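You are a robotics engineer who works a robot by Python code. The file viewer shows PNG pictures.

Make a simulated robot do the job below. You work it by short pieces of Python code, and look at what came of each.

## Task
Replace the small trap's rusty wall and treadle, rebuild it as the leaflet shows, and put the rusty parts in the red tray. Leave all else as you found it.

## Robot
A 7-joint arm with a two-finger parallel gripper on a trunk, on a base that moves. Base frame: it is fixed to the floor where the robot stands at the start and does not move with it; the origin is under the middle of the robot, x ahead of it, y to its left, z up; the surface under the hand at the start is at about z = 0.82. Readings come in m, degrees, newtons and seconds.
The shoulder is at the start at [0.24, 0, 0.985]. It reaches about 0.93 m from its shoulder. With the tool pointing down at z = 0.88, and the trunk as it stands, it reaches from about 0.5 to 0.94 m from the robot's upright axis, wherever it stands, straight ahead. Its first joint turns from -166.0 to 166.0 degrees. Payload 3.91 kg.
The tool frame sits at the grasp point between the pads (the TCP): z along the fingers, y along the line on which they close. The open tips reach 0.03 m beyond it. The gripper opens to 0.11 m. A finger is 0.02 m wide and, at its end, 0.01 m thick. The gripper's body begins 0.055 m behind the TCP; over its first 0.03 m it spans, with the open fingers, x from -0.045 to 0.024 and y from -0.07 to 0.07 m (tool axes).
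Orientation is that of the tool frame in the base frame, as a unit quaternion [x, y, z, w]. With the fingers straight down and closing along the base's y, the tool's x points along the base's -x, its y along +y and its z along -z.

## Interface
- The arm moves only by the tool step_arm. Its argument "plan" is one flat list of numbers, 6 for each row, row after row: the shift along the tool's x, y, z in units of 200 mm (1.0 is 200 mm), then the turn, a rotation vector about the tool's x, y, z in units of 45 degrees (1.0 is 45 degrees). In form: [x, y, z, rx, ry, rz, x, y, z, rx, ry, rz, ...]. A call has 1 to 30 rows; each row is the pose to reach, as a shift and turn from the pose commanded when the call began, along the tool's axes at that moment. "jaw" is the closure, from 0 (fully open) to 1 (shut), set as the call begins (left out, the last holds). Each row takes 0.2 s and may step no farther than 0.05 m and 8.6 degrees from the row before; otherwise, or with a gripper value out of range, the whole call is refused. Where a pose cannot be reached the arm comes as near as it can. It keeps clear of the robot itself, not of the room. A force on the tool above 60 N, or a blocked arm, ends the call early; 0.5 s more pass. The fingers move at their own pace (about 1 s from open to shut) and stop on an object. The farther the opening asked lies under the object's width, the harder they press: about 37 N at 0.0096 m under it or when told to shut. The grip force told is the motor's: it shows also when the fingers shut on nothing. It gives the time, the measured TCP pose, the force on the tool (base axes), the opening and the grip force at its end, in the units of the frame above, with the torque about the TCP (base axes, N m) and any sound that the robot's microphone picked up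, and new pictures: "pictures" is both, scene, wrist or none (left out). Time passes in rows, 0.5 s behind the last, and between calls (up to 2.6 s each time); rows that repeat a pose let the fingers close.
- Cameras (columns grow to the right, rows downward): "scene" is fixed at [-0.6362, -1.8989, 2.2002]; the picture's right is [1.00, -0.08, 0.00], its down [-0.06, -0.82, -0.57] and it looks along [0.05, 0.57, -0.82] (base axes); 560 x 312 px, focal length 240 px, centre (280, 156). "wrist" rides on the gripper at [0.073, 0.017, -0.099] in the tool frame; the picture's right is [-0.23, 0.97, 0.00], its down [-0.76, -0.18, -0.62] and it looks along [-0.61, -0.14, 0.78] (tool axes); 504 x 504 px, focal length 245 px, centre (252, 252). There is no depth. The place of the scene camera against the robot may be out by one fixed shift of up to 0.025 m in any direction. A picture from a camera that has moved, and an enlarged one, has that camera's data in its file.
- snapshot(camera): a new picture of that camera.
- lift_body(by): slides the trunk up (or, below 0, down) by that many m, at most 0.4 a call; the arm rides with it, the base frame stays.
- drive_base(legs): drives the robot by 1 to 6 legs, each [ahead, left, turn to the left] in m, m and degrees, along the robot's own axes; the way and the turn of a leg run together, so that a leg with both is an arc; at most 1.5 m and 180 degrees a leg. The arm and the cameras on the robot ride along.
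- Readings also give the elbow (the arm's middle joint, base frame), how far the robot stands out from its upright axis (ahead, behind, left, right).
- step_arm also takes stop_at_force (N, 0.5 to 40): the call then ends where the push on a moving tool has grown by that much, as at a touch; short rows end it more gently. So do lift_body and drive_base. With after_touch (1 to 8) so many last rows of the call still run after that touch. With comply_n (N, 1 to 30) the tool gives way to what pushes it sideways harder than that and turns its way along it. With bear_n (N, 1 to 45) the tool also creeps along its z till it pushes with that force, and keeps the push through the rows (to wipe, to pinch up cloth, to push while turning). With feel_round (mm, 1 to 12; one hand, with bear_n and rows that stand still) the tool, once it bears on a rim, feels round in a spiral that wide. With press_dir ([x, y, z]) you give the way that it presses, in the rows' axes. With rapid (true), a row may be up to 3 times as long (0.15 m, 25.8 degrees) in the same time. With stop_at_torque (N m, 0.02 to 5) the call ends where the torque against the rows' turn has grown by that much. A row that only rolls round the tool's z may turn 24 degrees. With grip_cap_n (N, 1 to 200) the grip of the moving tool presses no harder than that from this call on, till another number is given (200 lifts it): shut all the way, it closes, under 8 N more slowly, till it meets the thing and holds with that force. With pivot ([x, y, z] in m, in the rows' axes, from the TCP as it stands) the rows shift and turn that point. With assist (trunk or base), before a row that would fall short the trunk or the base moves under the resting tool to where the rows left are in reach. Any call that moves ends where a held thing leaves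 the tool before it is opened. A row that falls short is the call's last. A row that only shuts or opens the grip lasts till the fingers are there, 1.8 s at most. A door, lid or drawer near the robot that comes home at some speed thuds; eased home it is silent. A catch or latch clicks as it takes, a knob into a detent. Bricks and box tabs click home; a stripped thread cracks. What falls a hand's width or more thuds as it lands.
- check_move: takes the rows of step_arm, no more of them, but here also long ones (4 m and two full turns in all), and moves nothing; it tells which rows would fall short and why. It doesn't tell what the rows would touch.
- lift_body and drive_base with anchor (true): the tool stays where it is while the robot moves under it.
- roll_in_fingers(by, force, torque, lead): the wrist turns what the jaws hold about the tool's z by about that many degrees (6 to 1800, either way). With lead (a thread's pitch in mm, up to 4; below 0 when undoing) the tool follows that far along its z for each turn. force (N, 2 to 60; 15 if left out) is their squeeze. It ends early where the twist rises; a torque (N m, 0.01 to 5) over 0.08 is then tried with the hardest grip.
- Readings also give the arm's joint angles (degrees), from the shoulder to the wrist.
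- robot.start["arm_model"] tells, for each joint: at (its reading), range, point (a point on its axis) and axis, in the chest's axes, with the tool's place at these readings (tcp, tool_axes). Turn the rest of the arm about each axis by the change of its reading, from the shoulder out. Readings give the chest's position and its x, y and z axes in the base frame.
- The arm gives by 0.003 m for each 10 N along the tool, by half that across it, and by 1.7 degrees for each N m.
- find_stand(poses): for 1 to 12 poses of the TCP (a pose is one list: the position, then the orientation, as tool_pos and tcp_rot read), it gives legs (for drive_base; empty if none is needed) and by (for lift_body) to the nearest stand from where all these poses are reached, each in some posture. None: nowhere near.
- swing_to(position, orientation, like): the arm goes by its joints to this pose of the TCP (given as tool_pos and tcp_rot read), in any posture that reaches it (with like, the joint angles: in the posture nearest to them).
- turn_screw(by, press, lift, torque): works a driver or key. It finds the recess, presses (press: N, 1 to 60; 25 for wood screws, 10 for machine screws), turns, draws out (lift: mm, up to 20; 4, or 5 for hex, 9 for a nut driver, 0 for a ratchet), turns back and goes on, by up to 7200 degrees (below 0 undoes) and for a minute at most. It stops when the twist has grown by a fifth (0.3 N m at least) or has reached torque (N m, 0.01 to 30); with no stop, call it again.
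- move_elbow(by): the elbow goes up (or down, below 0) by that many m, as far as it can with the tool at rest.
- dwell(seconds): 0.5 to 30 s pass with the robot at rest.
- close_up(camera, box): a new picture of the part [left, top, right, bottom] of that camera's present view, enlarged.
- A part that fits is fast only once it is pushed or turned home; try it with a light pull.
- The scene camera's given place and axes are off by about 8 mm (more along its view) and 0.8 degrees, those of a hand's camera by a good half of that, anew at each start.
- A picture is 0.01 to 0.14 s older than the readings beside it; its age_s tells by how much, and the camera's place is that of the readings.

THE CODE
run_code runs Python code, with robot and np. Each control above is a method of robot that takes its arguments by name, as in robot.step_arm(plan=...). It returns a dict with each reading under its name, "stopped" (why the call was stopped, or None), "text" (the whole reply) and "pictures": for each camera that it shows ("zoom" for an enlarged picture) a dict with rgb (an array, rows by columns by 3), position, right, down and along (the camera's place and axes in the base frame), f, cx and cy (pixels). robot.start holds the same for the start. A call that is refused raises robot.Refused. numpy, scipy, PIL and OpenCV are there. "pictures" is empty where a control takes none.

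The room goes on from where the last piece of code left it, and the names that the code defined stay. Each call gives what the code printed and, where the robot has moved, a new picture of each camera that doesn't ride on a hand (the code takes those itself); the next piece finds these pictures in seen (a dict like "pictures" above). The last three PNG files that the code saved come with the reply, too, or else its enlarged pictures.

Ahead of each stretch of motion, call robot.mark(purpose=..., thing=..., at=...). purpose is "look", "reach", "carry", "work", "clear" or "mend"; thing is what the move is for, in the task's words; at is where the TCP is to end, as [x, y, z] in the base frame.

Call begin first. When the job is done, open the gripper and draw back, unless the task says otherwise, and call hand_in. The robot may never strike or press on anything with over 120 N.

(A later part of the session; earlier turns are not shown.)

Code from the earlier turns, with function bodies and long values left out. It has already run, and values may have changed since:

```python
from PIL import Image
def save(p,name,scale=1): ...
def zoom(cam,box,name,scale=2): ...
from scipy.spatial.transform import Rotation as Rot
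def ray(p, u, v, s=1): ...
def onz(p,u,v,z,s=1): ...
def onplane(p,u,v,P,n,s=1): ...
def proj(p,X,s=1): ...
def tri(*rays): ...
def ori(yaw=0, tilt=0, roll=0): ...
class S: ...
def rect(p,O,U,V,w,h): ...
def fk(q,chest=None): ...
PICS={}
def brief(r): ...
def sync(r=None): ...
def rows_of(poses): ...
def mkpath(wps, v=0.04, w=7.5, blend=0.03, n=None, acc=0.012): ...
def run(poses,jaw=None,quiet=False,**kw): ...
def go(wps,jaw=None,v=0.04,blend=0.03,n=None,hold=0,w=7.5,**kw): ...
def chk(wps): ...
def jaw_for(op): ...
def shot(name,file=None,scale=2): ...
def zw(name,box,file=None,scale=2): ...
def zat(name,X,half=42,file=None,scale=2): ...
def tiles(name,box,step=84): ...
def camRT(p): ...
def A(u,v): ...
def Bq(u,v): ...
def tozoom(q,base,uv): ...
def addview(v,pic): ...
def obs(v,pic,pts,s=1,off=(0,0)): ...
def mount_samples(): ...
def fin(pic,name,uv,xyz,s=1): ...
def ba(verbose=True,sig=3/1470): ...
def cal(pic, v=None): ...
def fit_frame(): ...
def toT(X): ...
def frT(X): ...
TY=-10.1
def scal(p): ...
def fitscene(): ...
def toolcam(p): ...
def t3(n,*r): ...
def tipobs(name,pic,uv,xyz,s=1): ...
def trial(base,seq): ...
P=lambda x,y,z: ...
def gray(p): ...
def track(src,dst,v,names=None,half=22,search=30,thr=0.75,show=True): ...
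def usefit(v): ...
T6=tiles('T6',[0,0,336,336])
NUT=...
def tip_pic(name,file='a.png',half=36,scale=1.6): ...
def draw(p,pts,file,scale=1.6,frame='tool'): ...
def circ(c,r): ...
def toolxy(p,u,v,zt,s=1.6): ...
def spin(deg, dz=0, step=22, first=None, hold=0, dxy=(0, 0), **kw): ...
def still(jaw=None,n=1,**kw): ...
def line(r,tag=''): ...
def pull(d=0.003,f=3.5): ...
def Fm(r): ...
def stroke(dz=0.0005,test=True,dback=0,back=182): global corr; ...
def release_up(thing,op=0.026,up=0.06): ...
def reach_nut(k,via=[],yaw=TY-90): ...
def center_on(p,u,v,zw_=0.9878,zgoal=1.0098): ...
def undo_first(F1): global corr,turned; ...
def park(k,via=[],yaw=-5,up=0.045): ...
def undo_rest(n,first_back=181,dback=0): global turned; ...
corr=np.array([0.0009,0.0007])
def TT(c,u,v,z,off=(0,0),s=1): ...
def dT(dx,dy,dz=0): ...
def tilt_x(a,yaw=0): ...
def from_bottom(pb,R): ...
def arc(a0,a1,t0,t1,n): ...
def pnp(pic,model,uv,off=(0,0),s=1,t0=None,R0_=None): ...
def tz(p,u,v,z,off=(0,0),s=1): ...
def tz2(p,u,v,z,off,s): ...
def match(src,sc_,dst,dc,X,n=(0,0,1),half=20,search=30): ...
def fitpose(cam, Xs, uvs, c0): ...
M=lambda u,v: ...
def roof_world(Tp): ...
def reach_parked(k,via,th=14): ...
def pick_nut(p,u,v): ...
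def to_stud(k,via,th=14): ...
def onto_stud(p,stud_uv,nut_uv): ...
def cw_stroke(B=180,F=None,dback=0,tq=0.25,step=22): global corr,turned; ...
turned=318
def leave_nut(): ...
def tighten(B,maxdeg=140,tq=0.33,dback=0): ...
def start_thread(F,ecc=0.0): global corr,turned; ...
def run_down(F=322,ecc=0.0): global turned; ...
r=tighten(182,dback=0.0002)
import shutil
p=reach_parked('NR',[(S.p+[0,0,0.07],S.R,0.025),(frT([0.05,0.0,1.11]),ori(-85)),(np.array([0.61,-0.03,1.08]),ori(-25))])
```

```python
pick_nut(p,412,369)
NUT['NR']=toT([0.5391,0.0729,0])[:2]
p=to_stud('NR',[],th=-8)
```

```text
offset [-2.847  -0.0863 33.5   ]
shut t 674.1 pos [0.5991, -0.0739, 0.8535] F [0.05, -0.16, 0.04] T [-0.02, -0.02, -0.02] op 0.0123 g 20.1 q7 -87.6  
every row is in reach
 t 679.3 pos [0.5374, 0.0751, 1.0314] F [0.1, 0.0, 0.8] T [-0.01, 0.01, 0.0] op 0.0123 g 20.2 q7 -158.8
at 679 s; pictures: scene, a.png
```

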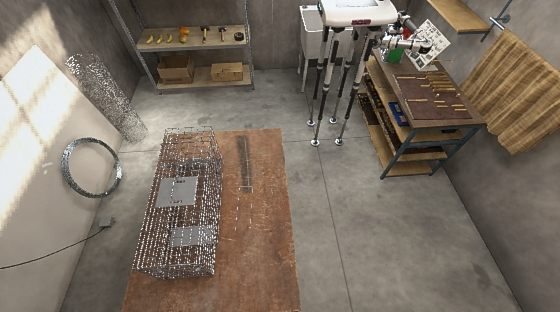

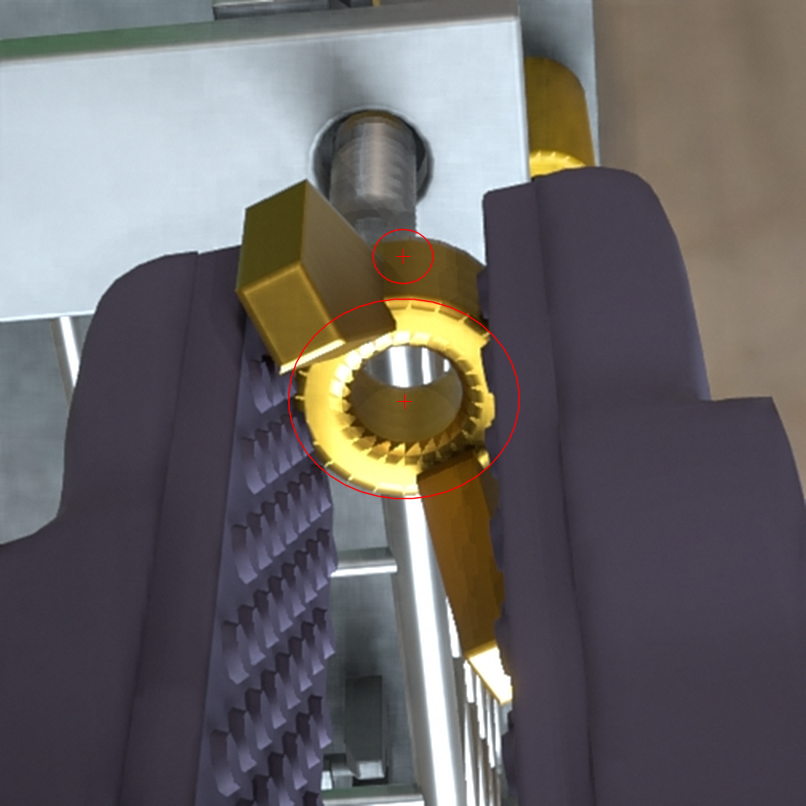

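```python
r=onto_stud(p,(373,164),(406,394))
```

```text
stud [ 2.441  -1.5093 53.4   ] nut [ 0.2356  0.2111 25.2   ]
t 681.0 pos [0.5391, 0.0725, 1.021] dpos [-1.5  1.6 11. ] drot [ 0.    0.   -0.17] F [-0.2, 1.2, -0.2] T [0.02, 0.01, -0.02] open 0.0122 grip 19.7 stopped stopped in row 6: the force on the tool changed by as much as was asked; the commanded pose now lies on the row's line, as far along as the tool got
    joint angles: [35.9, 92.5, -72.0, 142.7, -74.0, 98.7, -159.4]
    joints allow a turn about the tool's z of: [340.0, -10.0]
    stopped in row 6: the force on the tool changed by as much as was asked; the commanded pose now lies on the row's line, as far along as the tool got
at 681 s; pictures: scene, a.png
```

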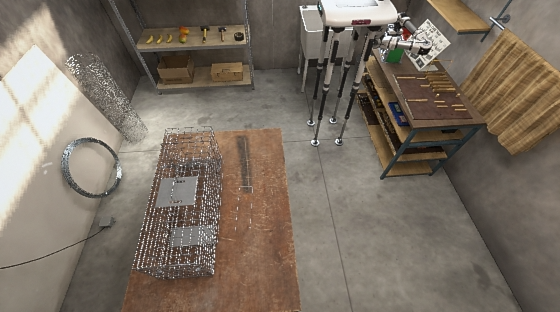

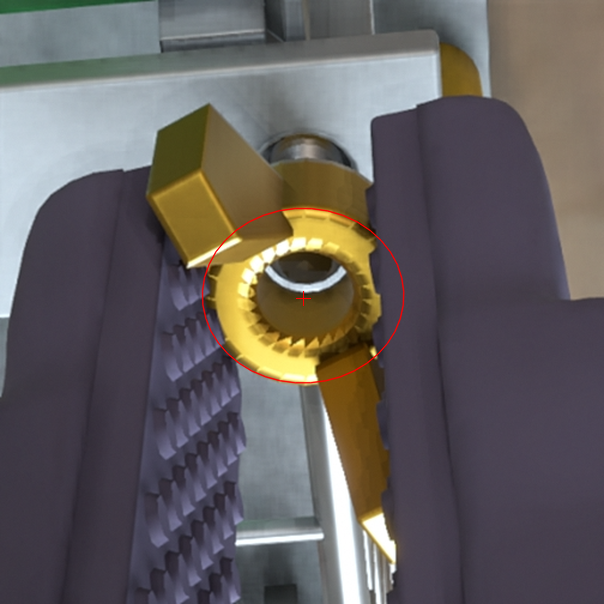

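```python
q=tip_pic('on5',None,half=21)
zt=S.last['tool_pos'][2]
draw(q,[circ([0.0002,0.0002,0.0325],0.0033),circ([0.0002,0.0002,zt-0.9878],0.002),circ([0.0002,0.0002,zt-0.978],0.003)],'a.png',2)
```

```text
at 681 s; pictures: a.png
```

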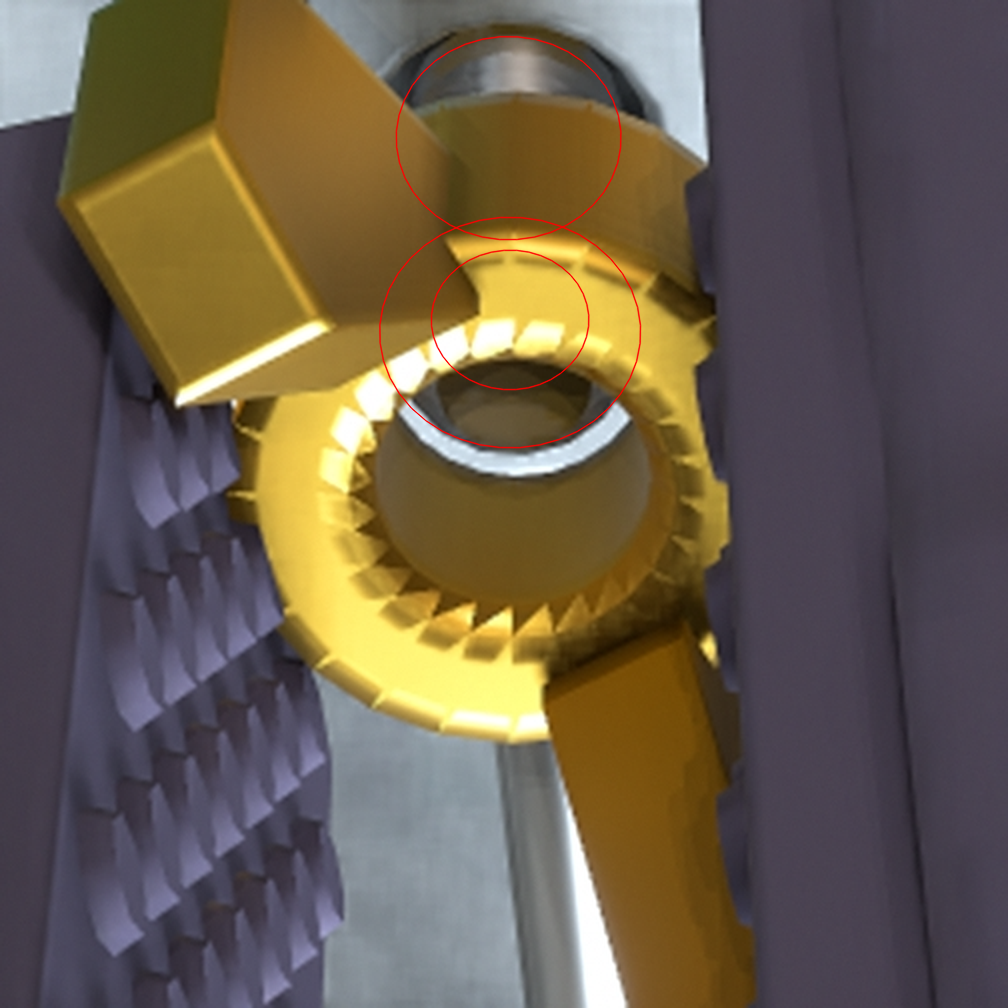

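```python
r=go([(S.p+S.R.apply([-0.0003,0,0])+[0,0,-0.011],S.R)],n=5,stop_at_force=3.5,pictures='none')
q=tip_pic('on',None);draw(q,[[0,0,0.0252],circ([0,0,0.0252],0.007)],'a.png',1.2)
```

```text
t 682.4 pos [0.5396, 0.0717, 1.0156] dpos [ 0.5 -1.1  5.6] drot [0. 0. 0.] F [-0.1, 0.4, 0.9] T [0.02, 0.01, 0.01] open 0.0122 grip 18.9 stopped stopped in row 4: the force on the tool changed by as much as was asked; the commanded pose now lies on the row's line, as far along as the tool got
    joint angles: [36.0, 92.1, -73.1, 143.0, -75.1, 98.4, -159.4]
    joints allow a turn about the tool's z of: [340.0, -10.0]
    stopped in row 4: the force on the tool changed by as much as was asked; the commanded pose now lies on the row's line, as far along as the tool got
at 682 s; pictures: scene, a.png
```

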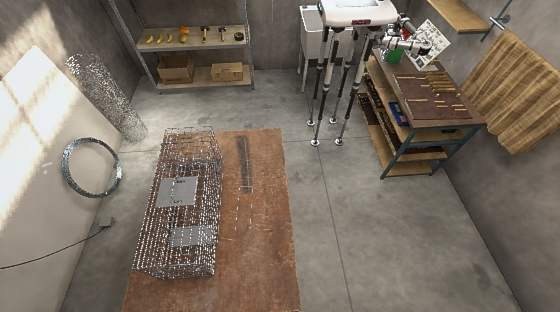

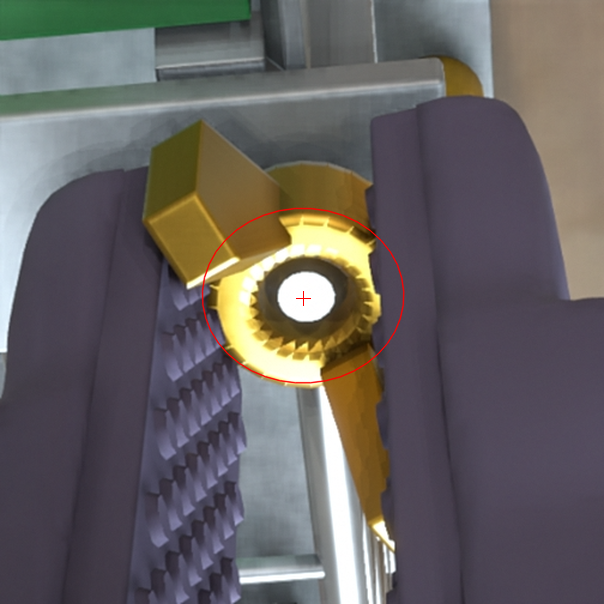

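```python
run_down(320,0.0)
```

```text
start t 686.9 pos [0.5398, 0.0712, 1.0145] F [2.82, -0.72, 3.79] T [-0.06, -0.14, 0.02] op 0.0122 g 19.5 q7 154.4  
pull t 688.0 pos [0.5398, 0.0712, 1.0145] F [1.1, 0.1, -0.2] T [0.0, 0.0, 0.01] op 0.0126 g 19.9 q7 154.4  STOP
cw t 695.3 pos [0.5382, 0.0733, 1.0118] F [0.9, 3.1, -0.4] T [0.01, 0.02, 0.03] op 0.013 g 22.5 q7 154.7  
cw t 702.6 pos [0.5382, 0.0726, 1.0142] F [0.5, -0.9, -1.2] T [0.02, -0.05, 0.07] op 0.0129 g 22.3 q7 155.0  
cw t 709.6 pos [0.5392, 0.0728, 1.0135] F [0.2, -0.3, 0.6] T [-0.02, -0.04, 0.07] op 0.0128 g 22.7 q7 155.1  
cw t 716.8 pos [0.5389, 0.0721, 1.0113] F [-2.4, 3.5, 0.9] T [0.13, 0.04, 0.02] op 0.0131 g 22.1 q7 155.6  
cw t 723.9 pos [0.5392, 0.0733, 1.0112] F [1.2, -1.8, -0.2] T [0.0, 0.02, 0.01] op 0.013 g 22.3 q7 155.9  
cw t 730.5 pos [0.5394, 0.0723, 1.0105] F [1.1, -0.4, -0.4] T [-0.04, -0.02, -0.01] op 0.0128 g 21.9 q7 155.1  
1417
at 730 s; pictures: scene, a.png
```

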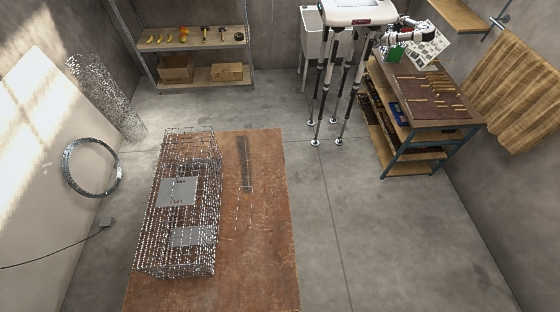

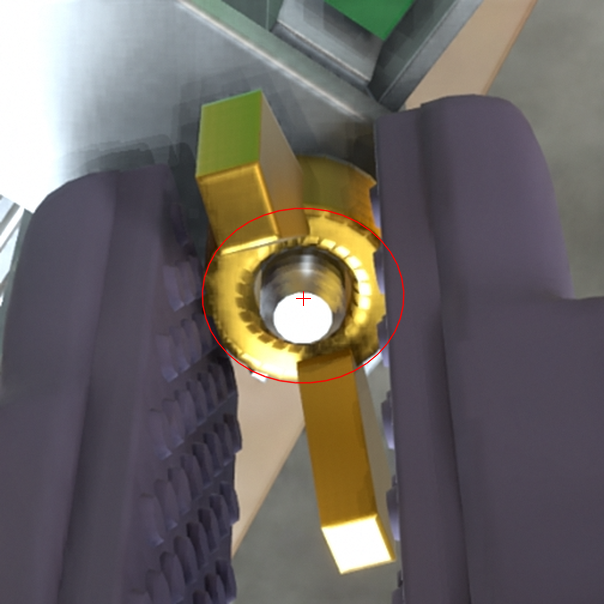

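```python
r=tighten(182)
shutil.copy('a.png','b.png')
assert r['stopped'] and 'torque' in r['stopped']
leave_nut()
pb=np.array([0.9066,-0.1934,1.0132])
robot.mark(purpose='reach',thing='bail',at=list(pb))
wps=[(S.p+[0,0,0.06],S.R,0.025),(np.array([0.72,-0.14,1.10]),ori(-50)),(pb+[0,0,0.075],ori(-3.6)),(pb+[0,0,0.014],ori(-3.6),0.015)]
assert 'every row' in chk(wps)['text']
go(wps,jaw=jaw_for(0.032),blend=[0.025,0.08,0.03],pictures='none',w=8)
T46=tiles('T46',[168,0,336,252]);Image.fromarray(T46['rgb'][0:1400,0:800]).save('a.png')
```

```text
t 739.7 pos [0.5394, 0.0723, 1.0103] dpos [-0.6  0.4  0. ] drot [-0.13 -0.11 64.17] F [0.0, 0.8, -0.5] T [0.0, 0.02, -0.08] open 0.0125 grip 20.2 stopped stopped in row 16: the torque grew by the amount asked; the commanded pose is now the measured one
    joint angles: [38.1, 100.7, -77.1, 143.2, -73.3, 89.1, 52.2]
    joints allow a turn about the tool's z of: [120.0, -230.0]
    stopped in row 16: the torque grew by the amount asked; the commanded pose is now the measured one
turned by 75.7 yaw [   0.2    0.1 -126.1]
every row is in reach
t 745.7 pos [0.9078, -0.1923, 1.0281] dpos [1.2 1.1 0.9] drot [0.24 0.22 0.39] F [-0.7, 0.3, -0.7] T [0.01, 0.02, -0.02] open 0.0324 grip 0.1 stopped None
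    joint angles: [47.2, 98.0, -85.7, 74.6, -83.1, 96.3, -148.6]
    joints allow a turn about the tool's z of: [330.0, -20.0]
at 746 s; pictures: scene, b.png, a.png
```

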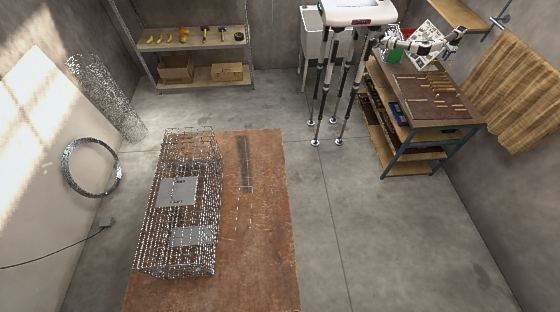

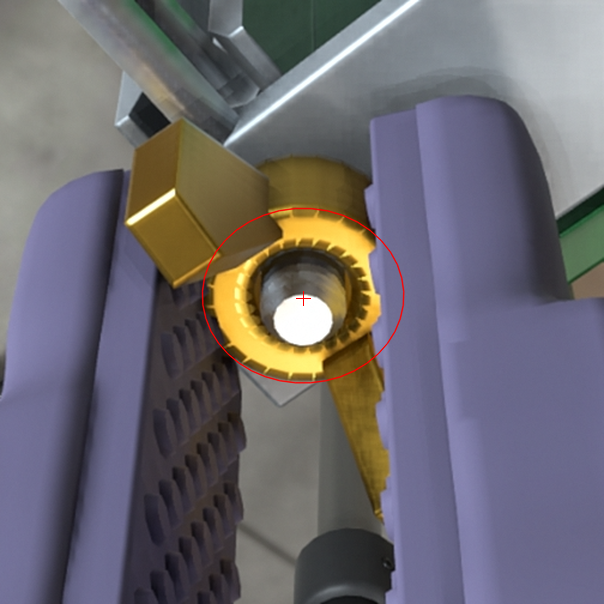

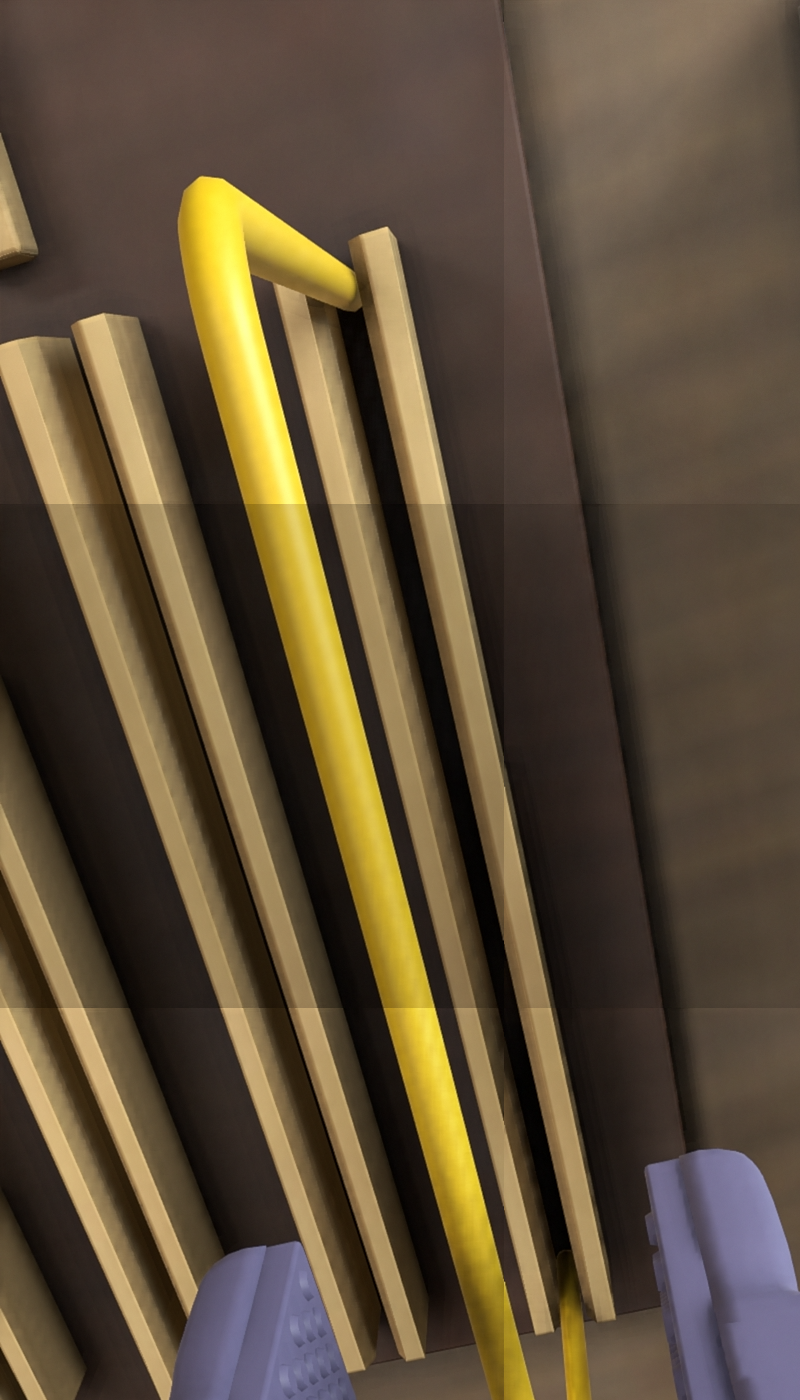

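```python
zt=S.last['tool_pos'][2]
print('rails',[tz(T46,*uv,zt-0.854).round(1) for uv in [(350,241),(598,1321),(537,1334),(73,327),(406,1360),(350,1372)]])
print('tips',[tz(T46,*uv,zt-0.829).round(1) for uv in [(345,292),(566,1258)]])
print('bar',[tz(T46,*uv,zt-0.986).round(1) for uv in [(210,213),(276,505),(400,1000),(512,1398)]])
print('old',[tz(T6,*uv,0.0265,(950,100)).round(1) for uv in [(258,85),(334,404),(469,908),(512,1080)]])
print('T6 rails',[tz(T6,*uv,S.C['v6'][2][2]-0.854,(950,100)).round(1) for uv in [(188,221),(315,1211)]])
```

```text
rails [array([ 87.9,   0.8, 174.1]), array([-92.6,   1.9, 174.1]), array([-92.8, -11.6, 174.1]), array([ 87.9, -40.8, 174.1]), array([-92.6, -40.8, 174.1]), array([-92.7, -53.6, 174.1])]
tips [array([ 83.8,  -3.1, 199.1]), array([-89.7,  -3.5, 199.1])]
bar [array([83.9, -0.9, 42.1]), array([66.3, -1.8, 42.1]), array([26.3, -2.8, 42.1]), array([-20.8,  -2.5,  42.1])]
old [array([84. ,  0.9, 26.5]), array([67. ,  0.3, 26.5]), array([30.5,  0.1, 26.5]), array([14.2, -0.2, 26.5])]
T6 rails [array([ 88.6, -38.8, 209.1]), array([-92. , -79.3, 209.1])]
at 746 s; pictures: none, as the robot has not moved
```

```python
go([(S.p+S.R.apply([-0.0010,-0.0027,0.0146]),S.R)],n=4,pictures='none',quiet=True);line(S.last)
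pb=frT([0.0003,-0.1285,0])
robot.mark(purpose='carry',thing='bail',at=list(pb+[0,0,1.006]))
line(still(1.0,n=3),'shut')
T47=tiles('T47',[168,0,336,252])
a=Image.fromarray(T47['rgb'][100:1400,100:650]);b=Image.fromarray(T6['rgb'][100:1400,1108:1658])
m=Image.new('RGB',(1100,1300));m.paste(a,(0,0));m.paste(b,(550,0));m.save('a.png')
```

```text
t 746.8 pos [0.9077, -0.1931, 1.0142] F [0.2, -0.8, -0.2] T [-0.01, -0.01, -0.02] op 0.0324 g 0.1 q7 -148.7  
shut t 748.0 pos [0.9078, -0.1931, 1.0141] F [-0.13, 0.18, 0.07] T [-0.02, 0.01, -0.02] op 0.0038 g 36.7 q7 -148.7
at 748 s; pictures: scene, a.png
```

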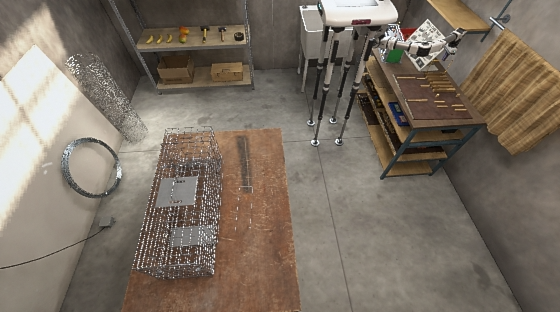

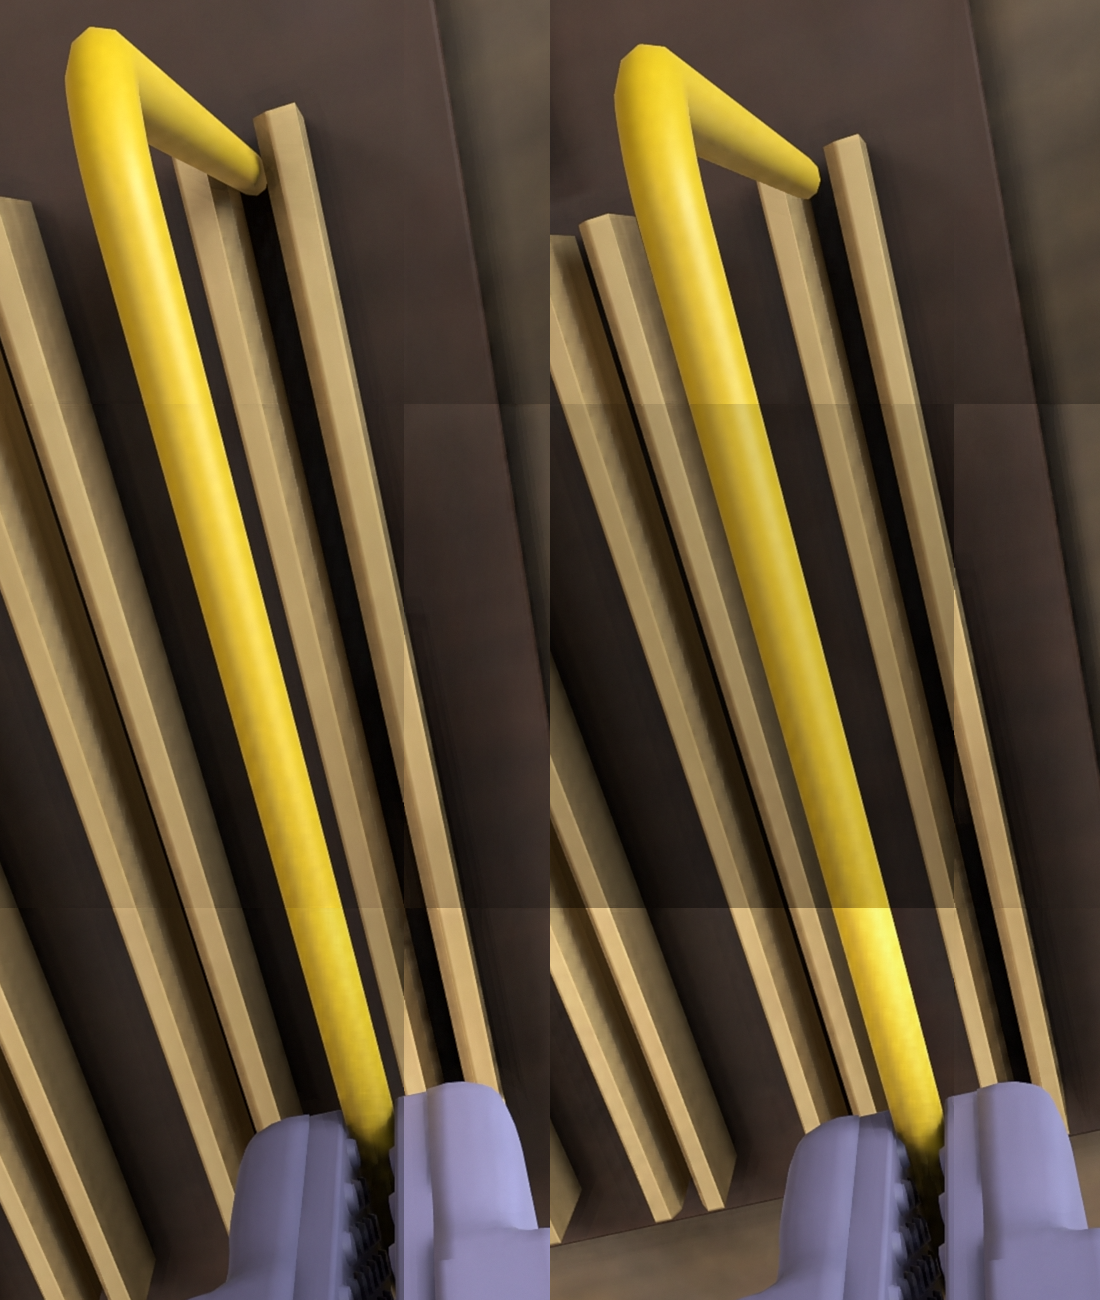

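```python
sync()
wps=[(S.p+[0,0,0.06],S.R,0.02),(np.array([0.80,-0.19,1.17]),ori(-4)),(np.array([0.68,-0.10,1.225]),ori(-8)),(pb+[0,0,1.225],ori(TY)),(pb+[0,0,1.175],ori(TY),0.02)]
assert 'every row' in chk(wps)['text']
go(wps,blend=[0.02,0.05,0.05,0.02],pictures='none')
T48=tiles('T48',[168,0,336,252]);Image.fromarray(T48['rgb'][0:1400,0:800]).save('a.png')
```

```text
every row is in reach
t 752.6 pos [0.6205, 0.1252, 1.1707] dpos [-0.8  0.6 -4.3] drot [-0.57  0.05 -0.11] F [0.7, -0.2, -0.8] T [0.03, 0.01, -0.03] open 0.0038 grip 36.9 stopped None
    joint angles: [30.6, 115.5, -67.0, 114.1, -57.1, 98.9, -78.4]
    joints allow a turn about the tool's z of: [250.0, -100.0]
at 753 s; pictures: scene, a.png
```

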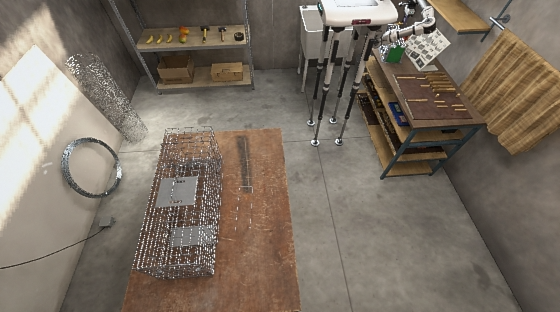

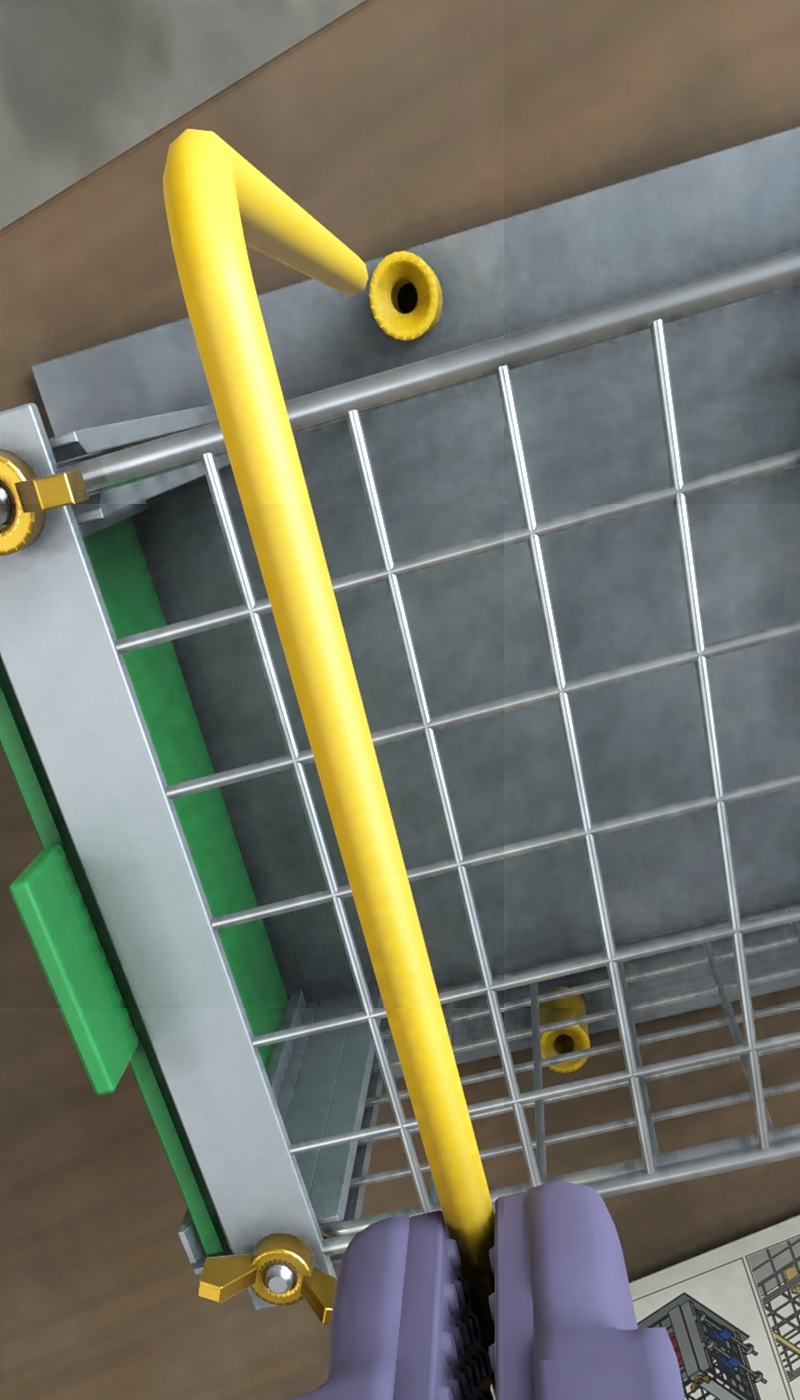

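```python
obs('v48',T48,dict(tube_n=(406,296),tube_f=(565,1047),basec=(33,366),tab1=(10,886),tab2=(98,1093),stud_fr=(278,1281)))
ba(False)
tp,tR=S.C['v48'][2:]
tip=onz(toolcam(T48),352,274,0.028+0.157);print(tip*1000)
print('tool',toT(tp)*1000,(tR*ori(TY).inv()).as_rotvec(degrees=True))
tn=toT(tp+tR.apply(tip));tf=toT(tp+tR.apply(tip-[0.1712,0,0]))
print('tips',tn*1000,tf*1000,'tubes',toT(S.X['tube_n'])*1000,toT(S.X['tube_f'])*1000)
```

```text
[ 84.8929  -0.5563 185.    ]
tool [  -0.4139 -127.3372 1170.4346] [-0.5812  0.1303 -0.122 ]
tips [ -85.3949 -129.6338  985.4884] [  85.8047 -129.9989  985.4116] tubes [ -85.3562 -128.516   854.0043] [  86.0342 -128.5798  853.2998]
at 753 s; pictures: none, as the robot has not moved
```

```python
ax=dT(1,0,0)
R1=Rot.from_rotvec(ax*np.radians(0.5))*Rot.from_euler('z',0.1,degrees=True)*S.R
p1=S.p+dT(0.0001,-0.0005,-0.01)
r=go([(p1,R1),(p1+[0,0,1.047-1.1704+0.01],R1)],v=0.02,blend=0.004,pictures='none')
T49=tiles('T49',[168,0,336,252]);Image.fromarray(T49['rgb'][50:550,100:600]).resize((800,800),Image.LANCZOS).save('a.png')
```

```text
t 754.6 pos [0.6231, 0.1245, 1.0473] dpos [ 1.8  0.4 -4.3] drot [-0.38  0.08 -0.21] F [-0.1, 0.9, 0.0] T [0.01, -0.01, 0.0] open 0.0038 grip 37.2 stopped None
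    joint angles: [30.9, 107.2, -79.8, 124.5, -70.1, 88.3, -74.9]
    joints allow a turn about the tool's z of: [250.0, -100.0]
at 755 s; pictures: scene, a.png
```

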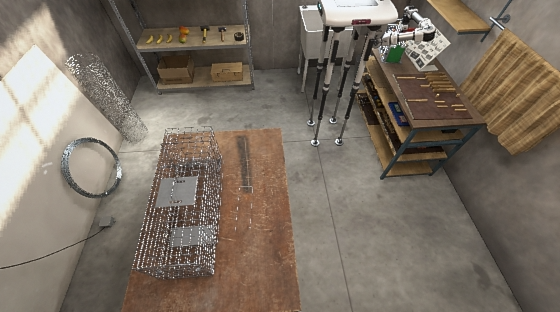

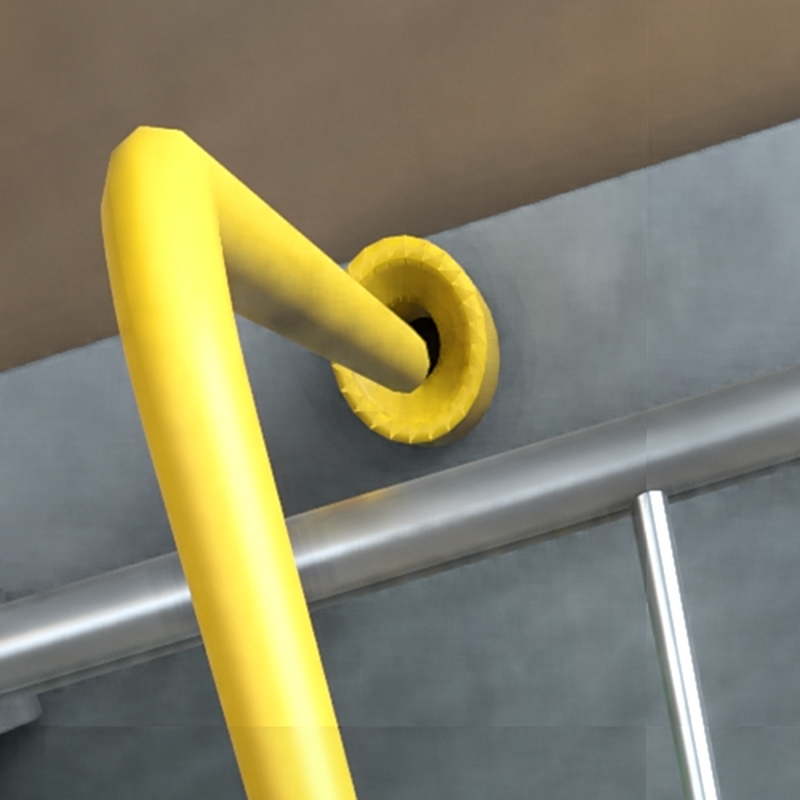

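```python
zt=S.last['tool_pos'][2]
a=tz2(T49,409,339,zt-0.854,(100,50),1.6);b=tz2(T49,403,359,0.185,(100,50),1.6);print(a,b)
e=(a-b)/1000;e[2]=0
robot.mark(purpose='work',thing='bail',at=list(pb+[0,0,1.007]))
p1=S.p+S.R.apply(e*0.8)+[0,0,-0.004]
r=go([(p1,S.R),(p1+[0,0,-0.039],S.R)],n=14,blend=0.002,stop_at_force=4,pictures='none')
shot('W50','a.png',1.6)
```

```text
[ 86.4954  -0.1194 193.3   ] [ 84.8563  -0.5865 185.    ]
t 757.9 pos [0.6206, 0.1238, 1.0075] dpos [ 0.5 -0.9 -1.1] drot [-0.37  0.19 -0.21] F [-0.3, 0.7, -3.9] T [0.03, -0.01, 0.06] open 0.0038 grip 36.9 stopped stopped in row 14: the force on the tool changed by as much as was asked; the commanded pose now lies on the row's line, as far along as the tool got
    joint angles: [30.4, 104.9, -84.6, 126.4, -74.8, 85.3, -73.6]
    joints allow a turn about the tool's z of: [250.0, -100.0]
    heard: snap
    stopped in row 14: the force on the tool changed by as much as was asked; the commanded pose now lies on the row's line, as far along as the tool got
at 758 s; pictures: scene, a.png
```

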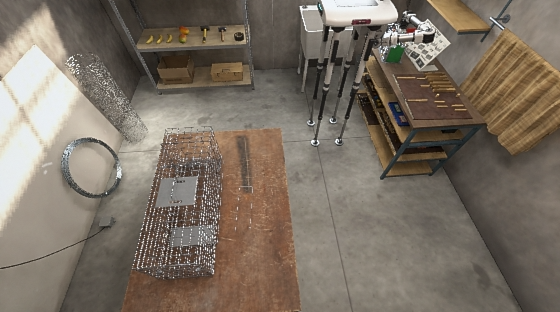

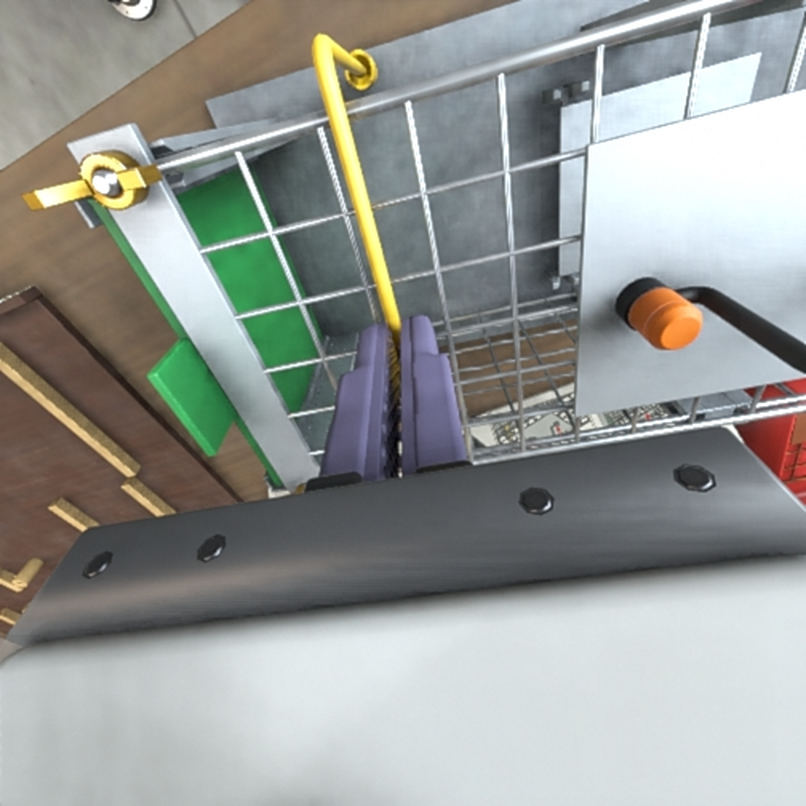

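```python
robot.mark(purpose='clear',thing='bail',at=[0.585,0.20,1.21])
line(still(jaw_for(0.02)))
go([(S.p+[0,0,0.05],S.R,0.02)],pictures='none',quiet=True) if False else None
wps=[(S.p+[0,0,0.09],S.R,0.02),(np.array([0.585,0.20,1.21]),ori(0))]
assert 'every row' in chk(wps)['text']
ps=mkpath(wps,blend=0.04)
run(ps[:4],pictures='none',quiet=True)
run(ps[4:],jaw=0.0,pictures='none')
T51=tiles('T51',[84,0,504,336])
save(PICS['T51_base'],'b.png',2)
Image.fromarray(T51['rgb'][200:1500,100:1400]).save('a.png')
```

```text
t 758.7 pos [0.6208, 0.1232, 1.0094] F [-0.93, 0.9, -2.1] T [0.01, 0.0, 0.0] op 0.0204 g 0.1 q7 -73.9  
every row is in reach
t 761.7 pos [0.5826, 0.1995, 1.2127] dpos [-2.4 -0.5  2.7] drot [ 0.11 -0.11 -0.11] F [0.9, -0.2, 0.2] T [-0.02, 0.02, -0.01] open 0.11 grip 0.1 stopped None
    joint angles: [15.6, 116.8, -65.0, 106.4, -56.5, 103.5, -78.9]
    joints allow a turn about the tool's z of: [250.0, -100.0]
at 762 s; pictures: scene, b.png, a.png
```

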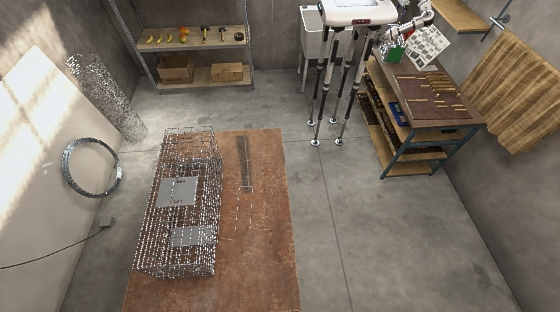

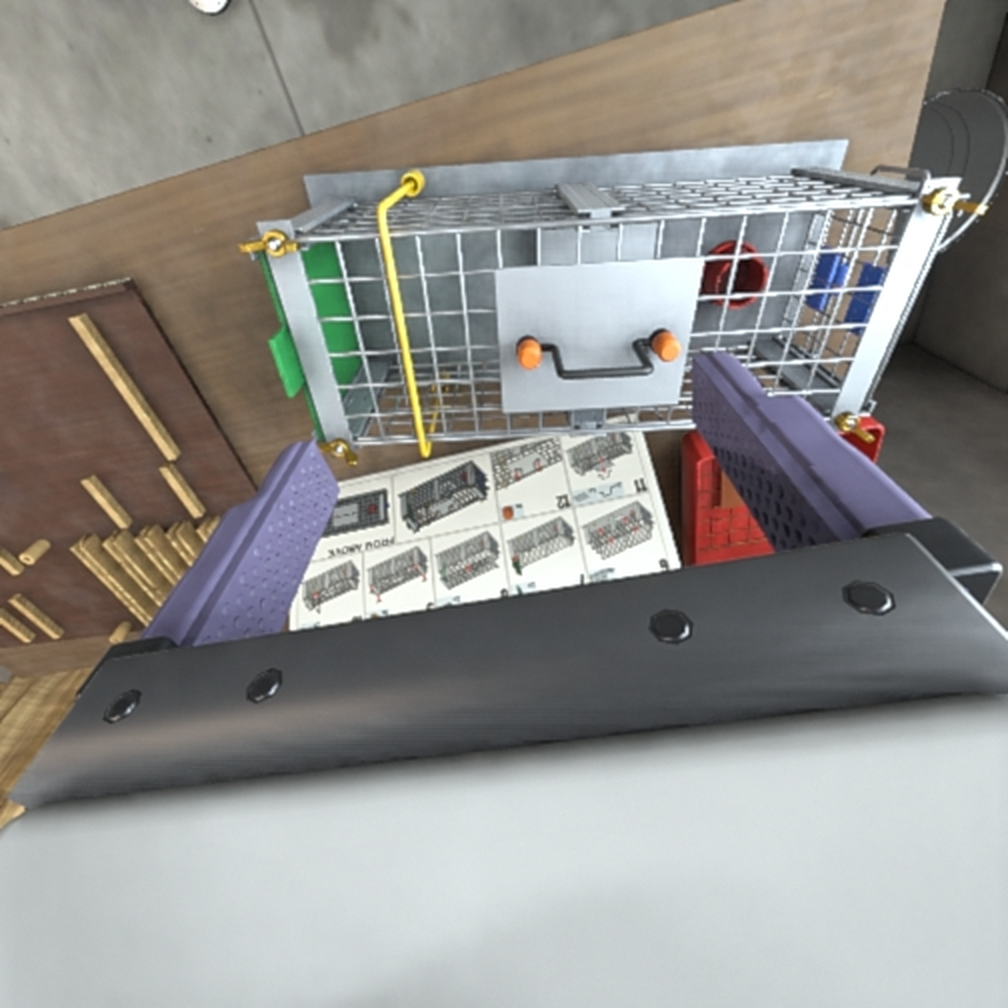

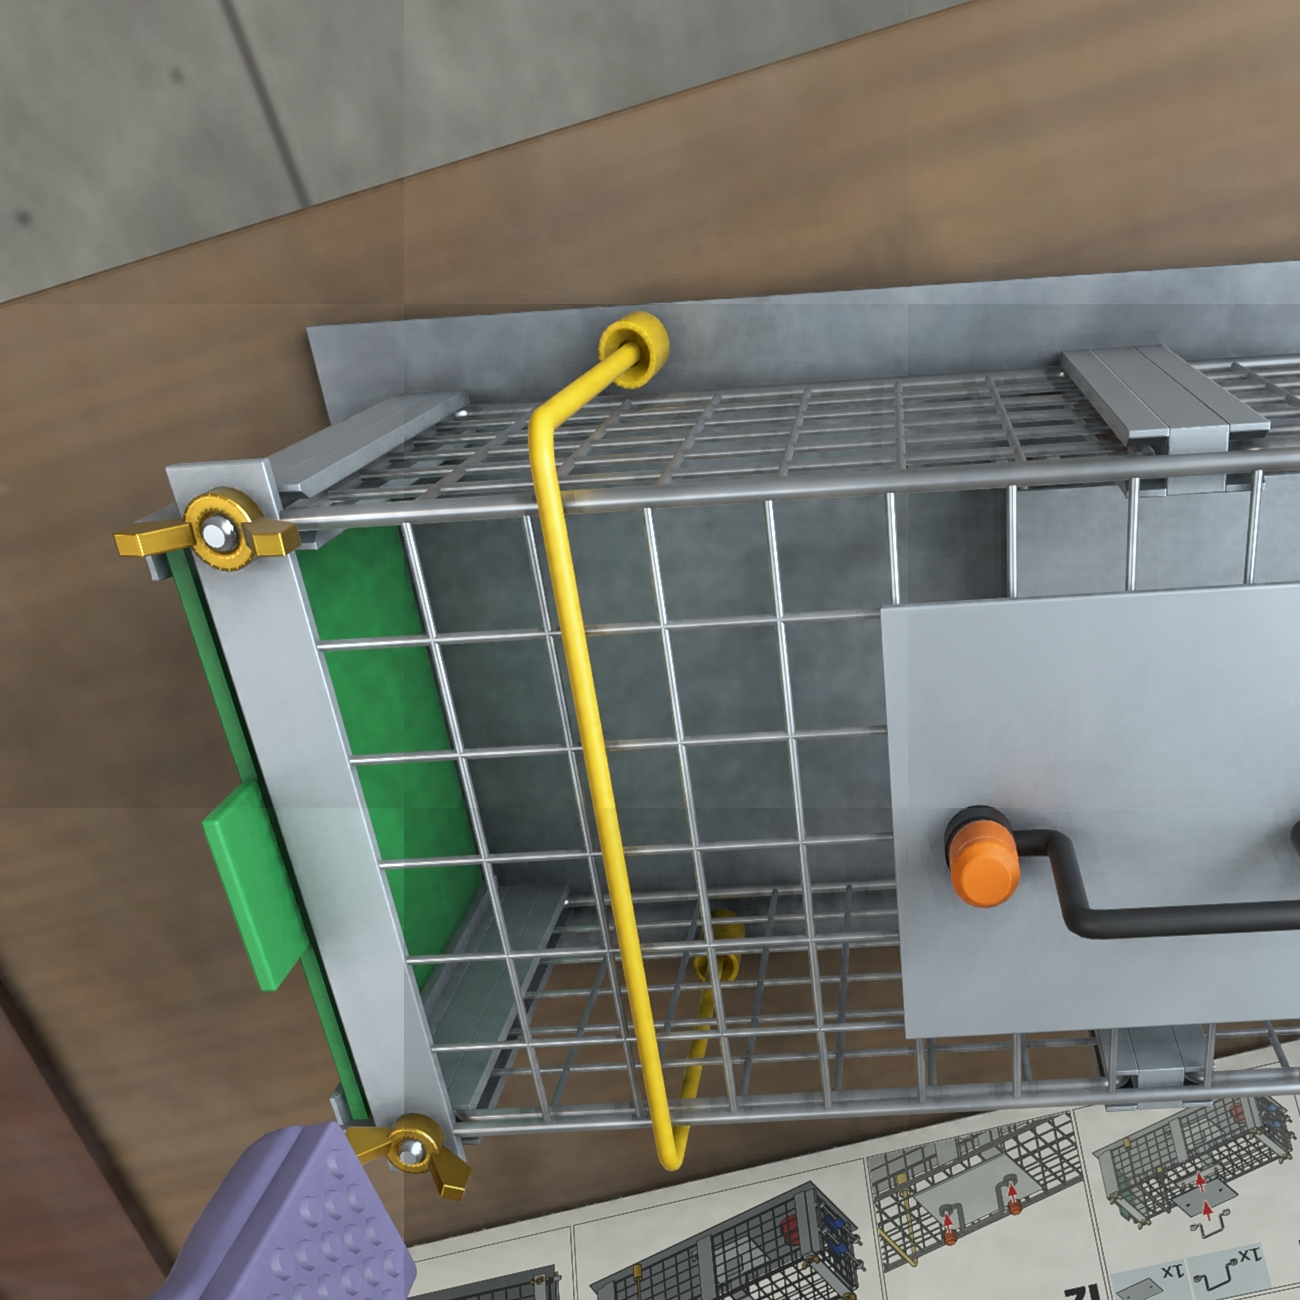

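```python
obs('v51',T51,dict(basec=(306,327),tube_n=(630,352),stud_nr=(214,535),stud_fr=(409,1157),tab1=(204,825),tab2=(262,990),midb1=(1062,351),tube_f=(716,963)),1,(100,200))
ba(False);c=cal(T51)
for k,uv in dict(cap1=(989,880),plate_nr=(881,608),plate_fr=(906,1038),hand1=(1088,922),m11=(433,640),m53=(724,1034)).items():
    print(k,(proj(c,S.X[k])-[100,200]).round(0),uv)
n=dT(0,1,0)
for uv in [(545,470),(600,790),(665,1130)]: print('bail bar',toT(onplane(c,uv[0]+100,uv[1]+200,frT([0,-0.1285,0]),n))*1000)
print('tray corner',proj(cal(PICS['T51_base'],'v51'),[0.8373,0.3577,0.8775],2))
Image.fromarray(T51['rgb'][350:1750,1300:2520]).save('a.png')
zs=robot.close_up(camera='scene',box=[372,14,432,66])['pictures']['zoom'];save(zs,'b.png',2)
```

```text
cap1 [982. 880.] (989, 880)
plate_nr [881. 607.] (881, 608)
plate_fr [ 909. 1036.] (906, 1038)
hand1 [1088.  920.] (1088, 922)
m11 [436. 639.] (433, 640)
m53 [ 726. 1033.] (724, 1034)
bail bar [ -78.1695 -128.5     980.648 ]
bail bar [ -16.6701 -128.5     984.2514]
bail bar [  72.3167 -128.5     981.4672]
tray corner [701.1009 459.5952]
at 762 s; pictures: a.png, b.png
```

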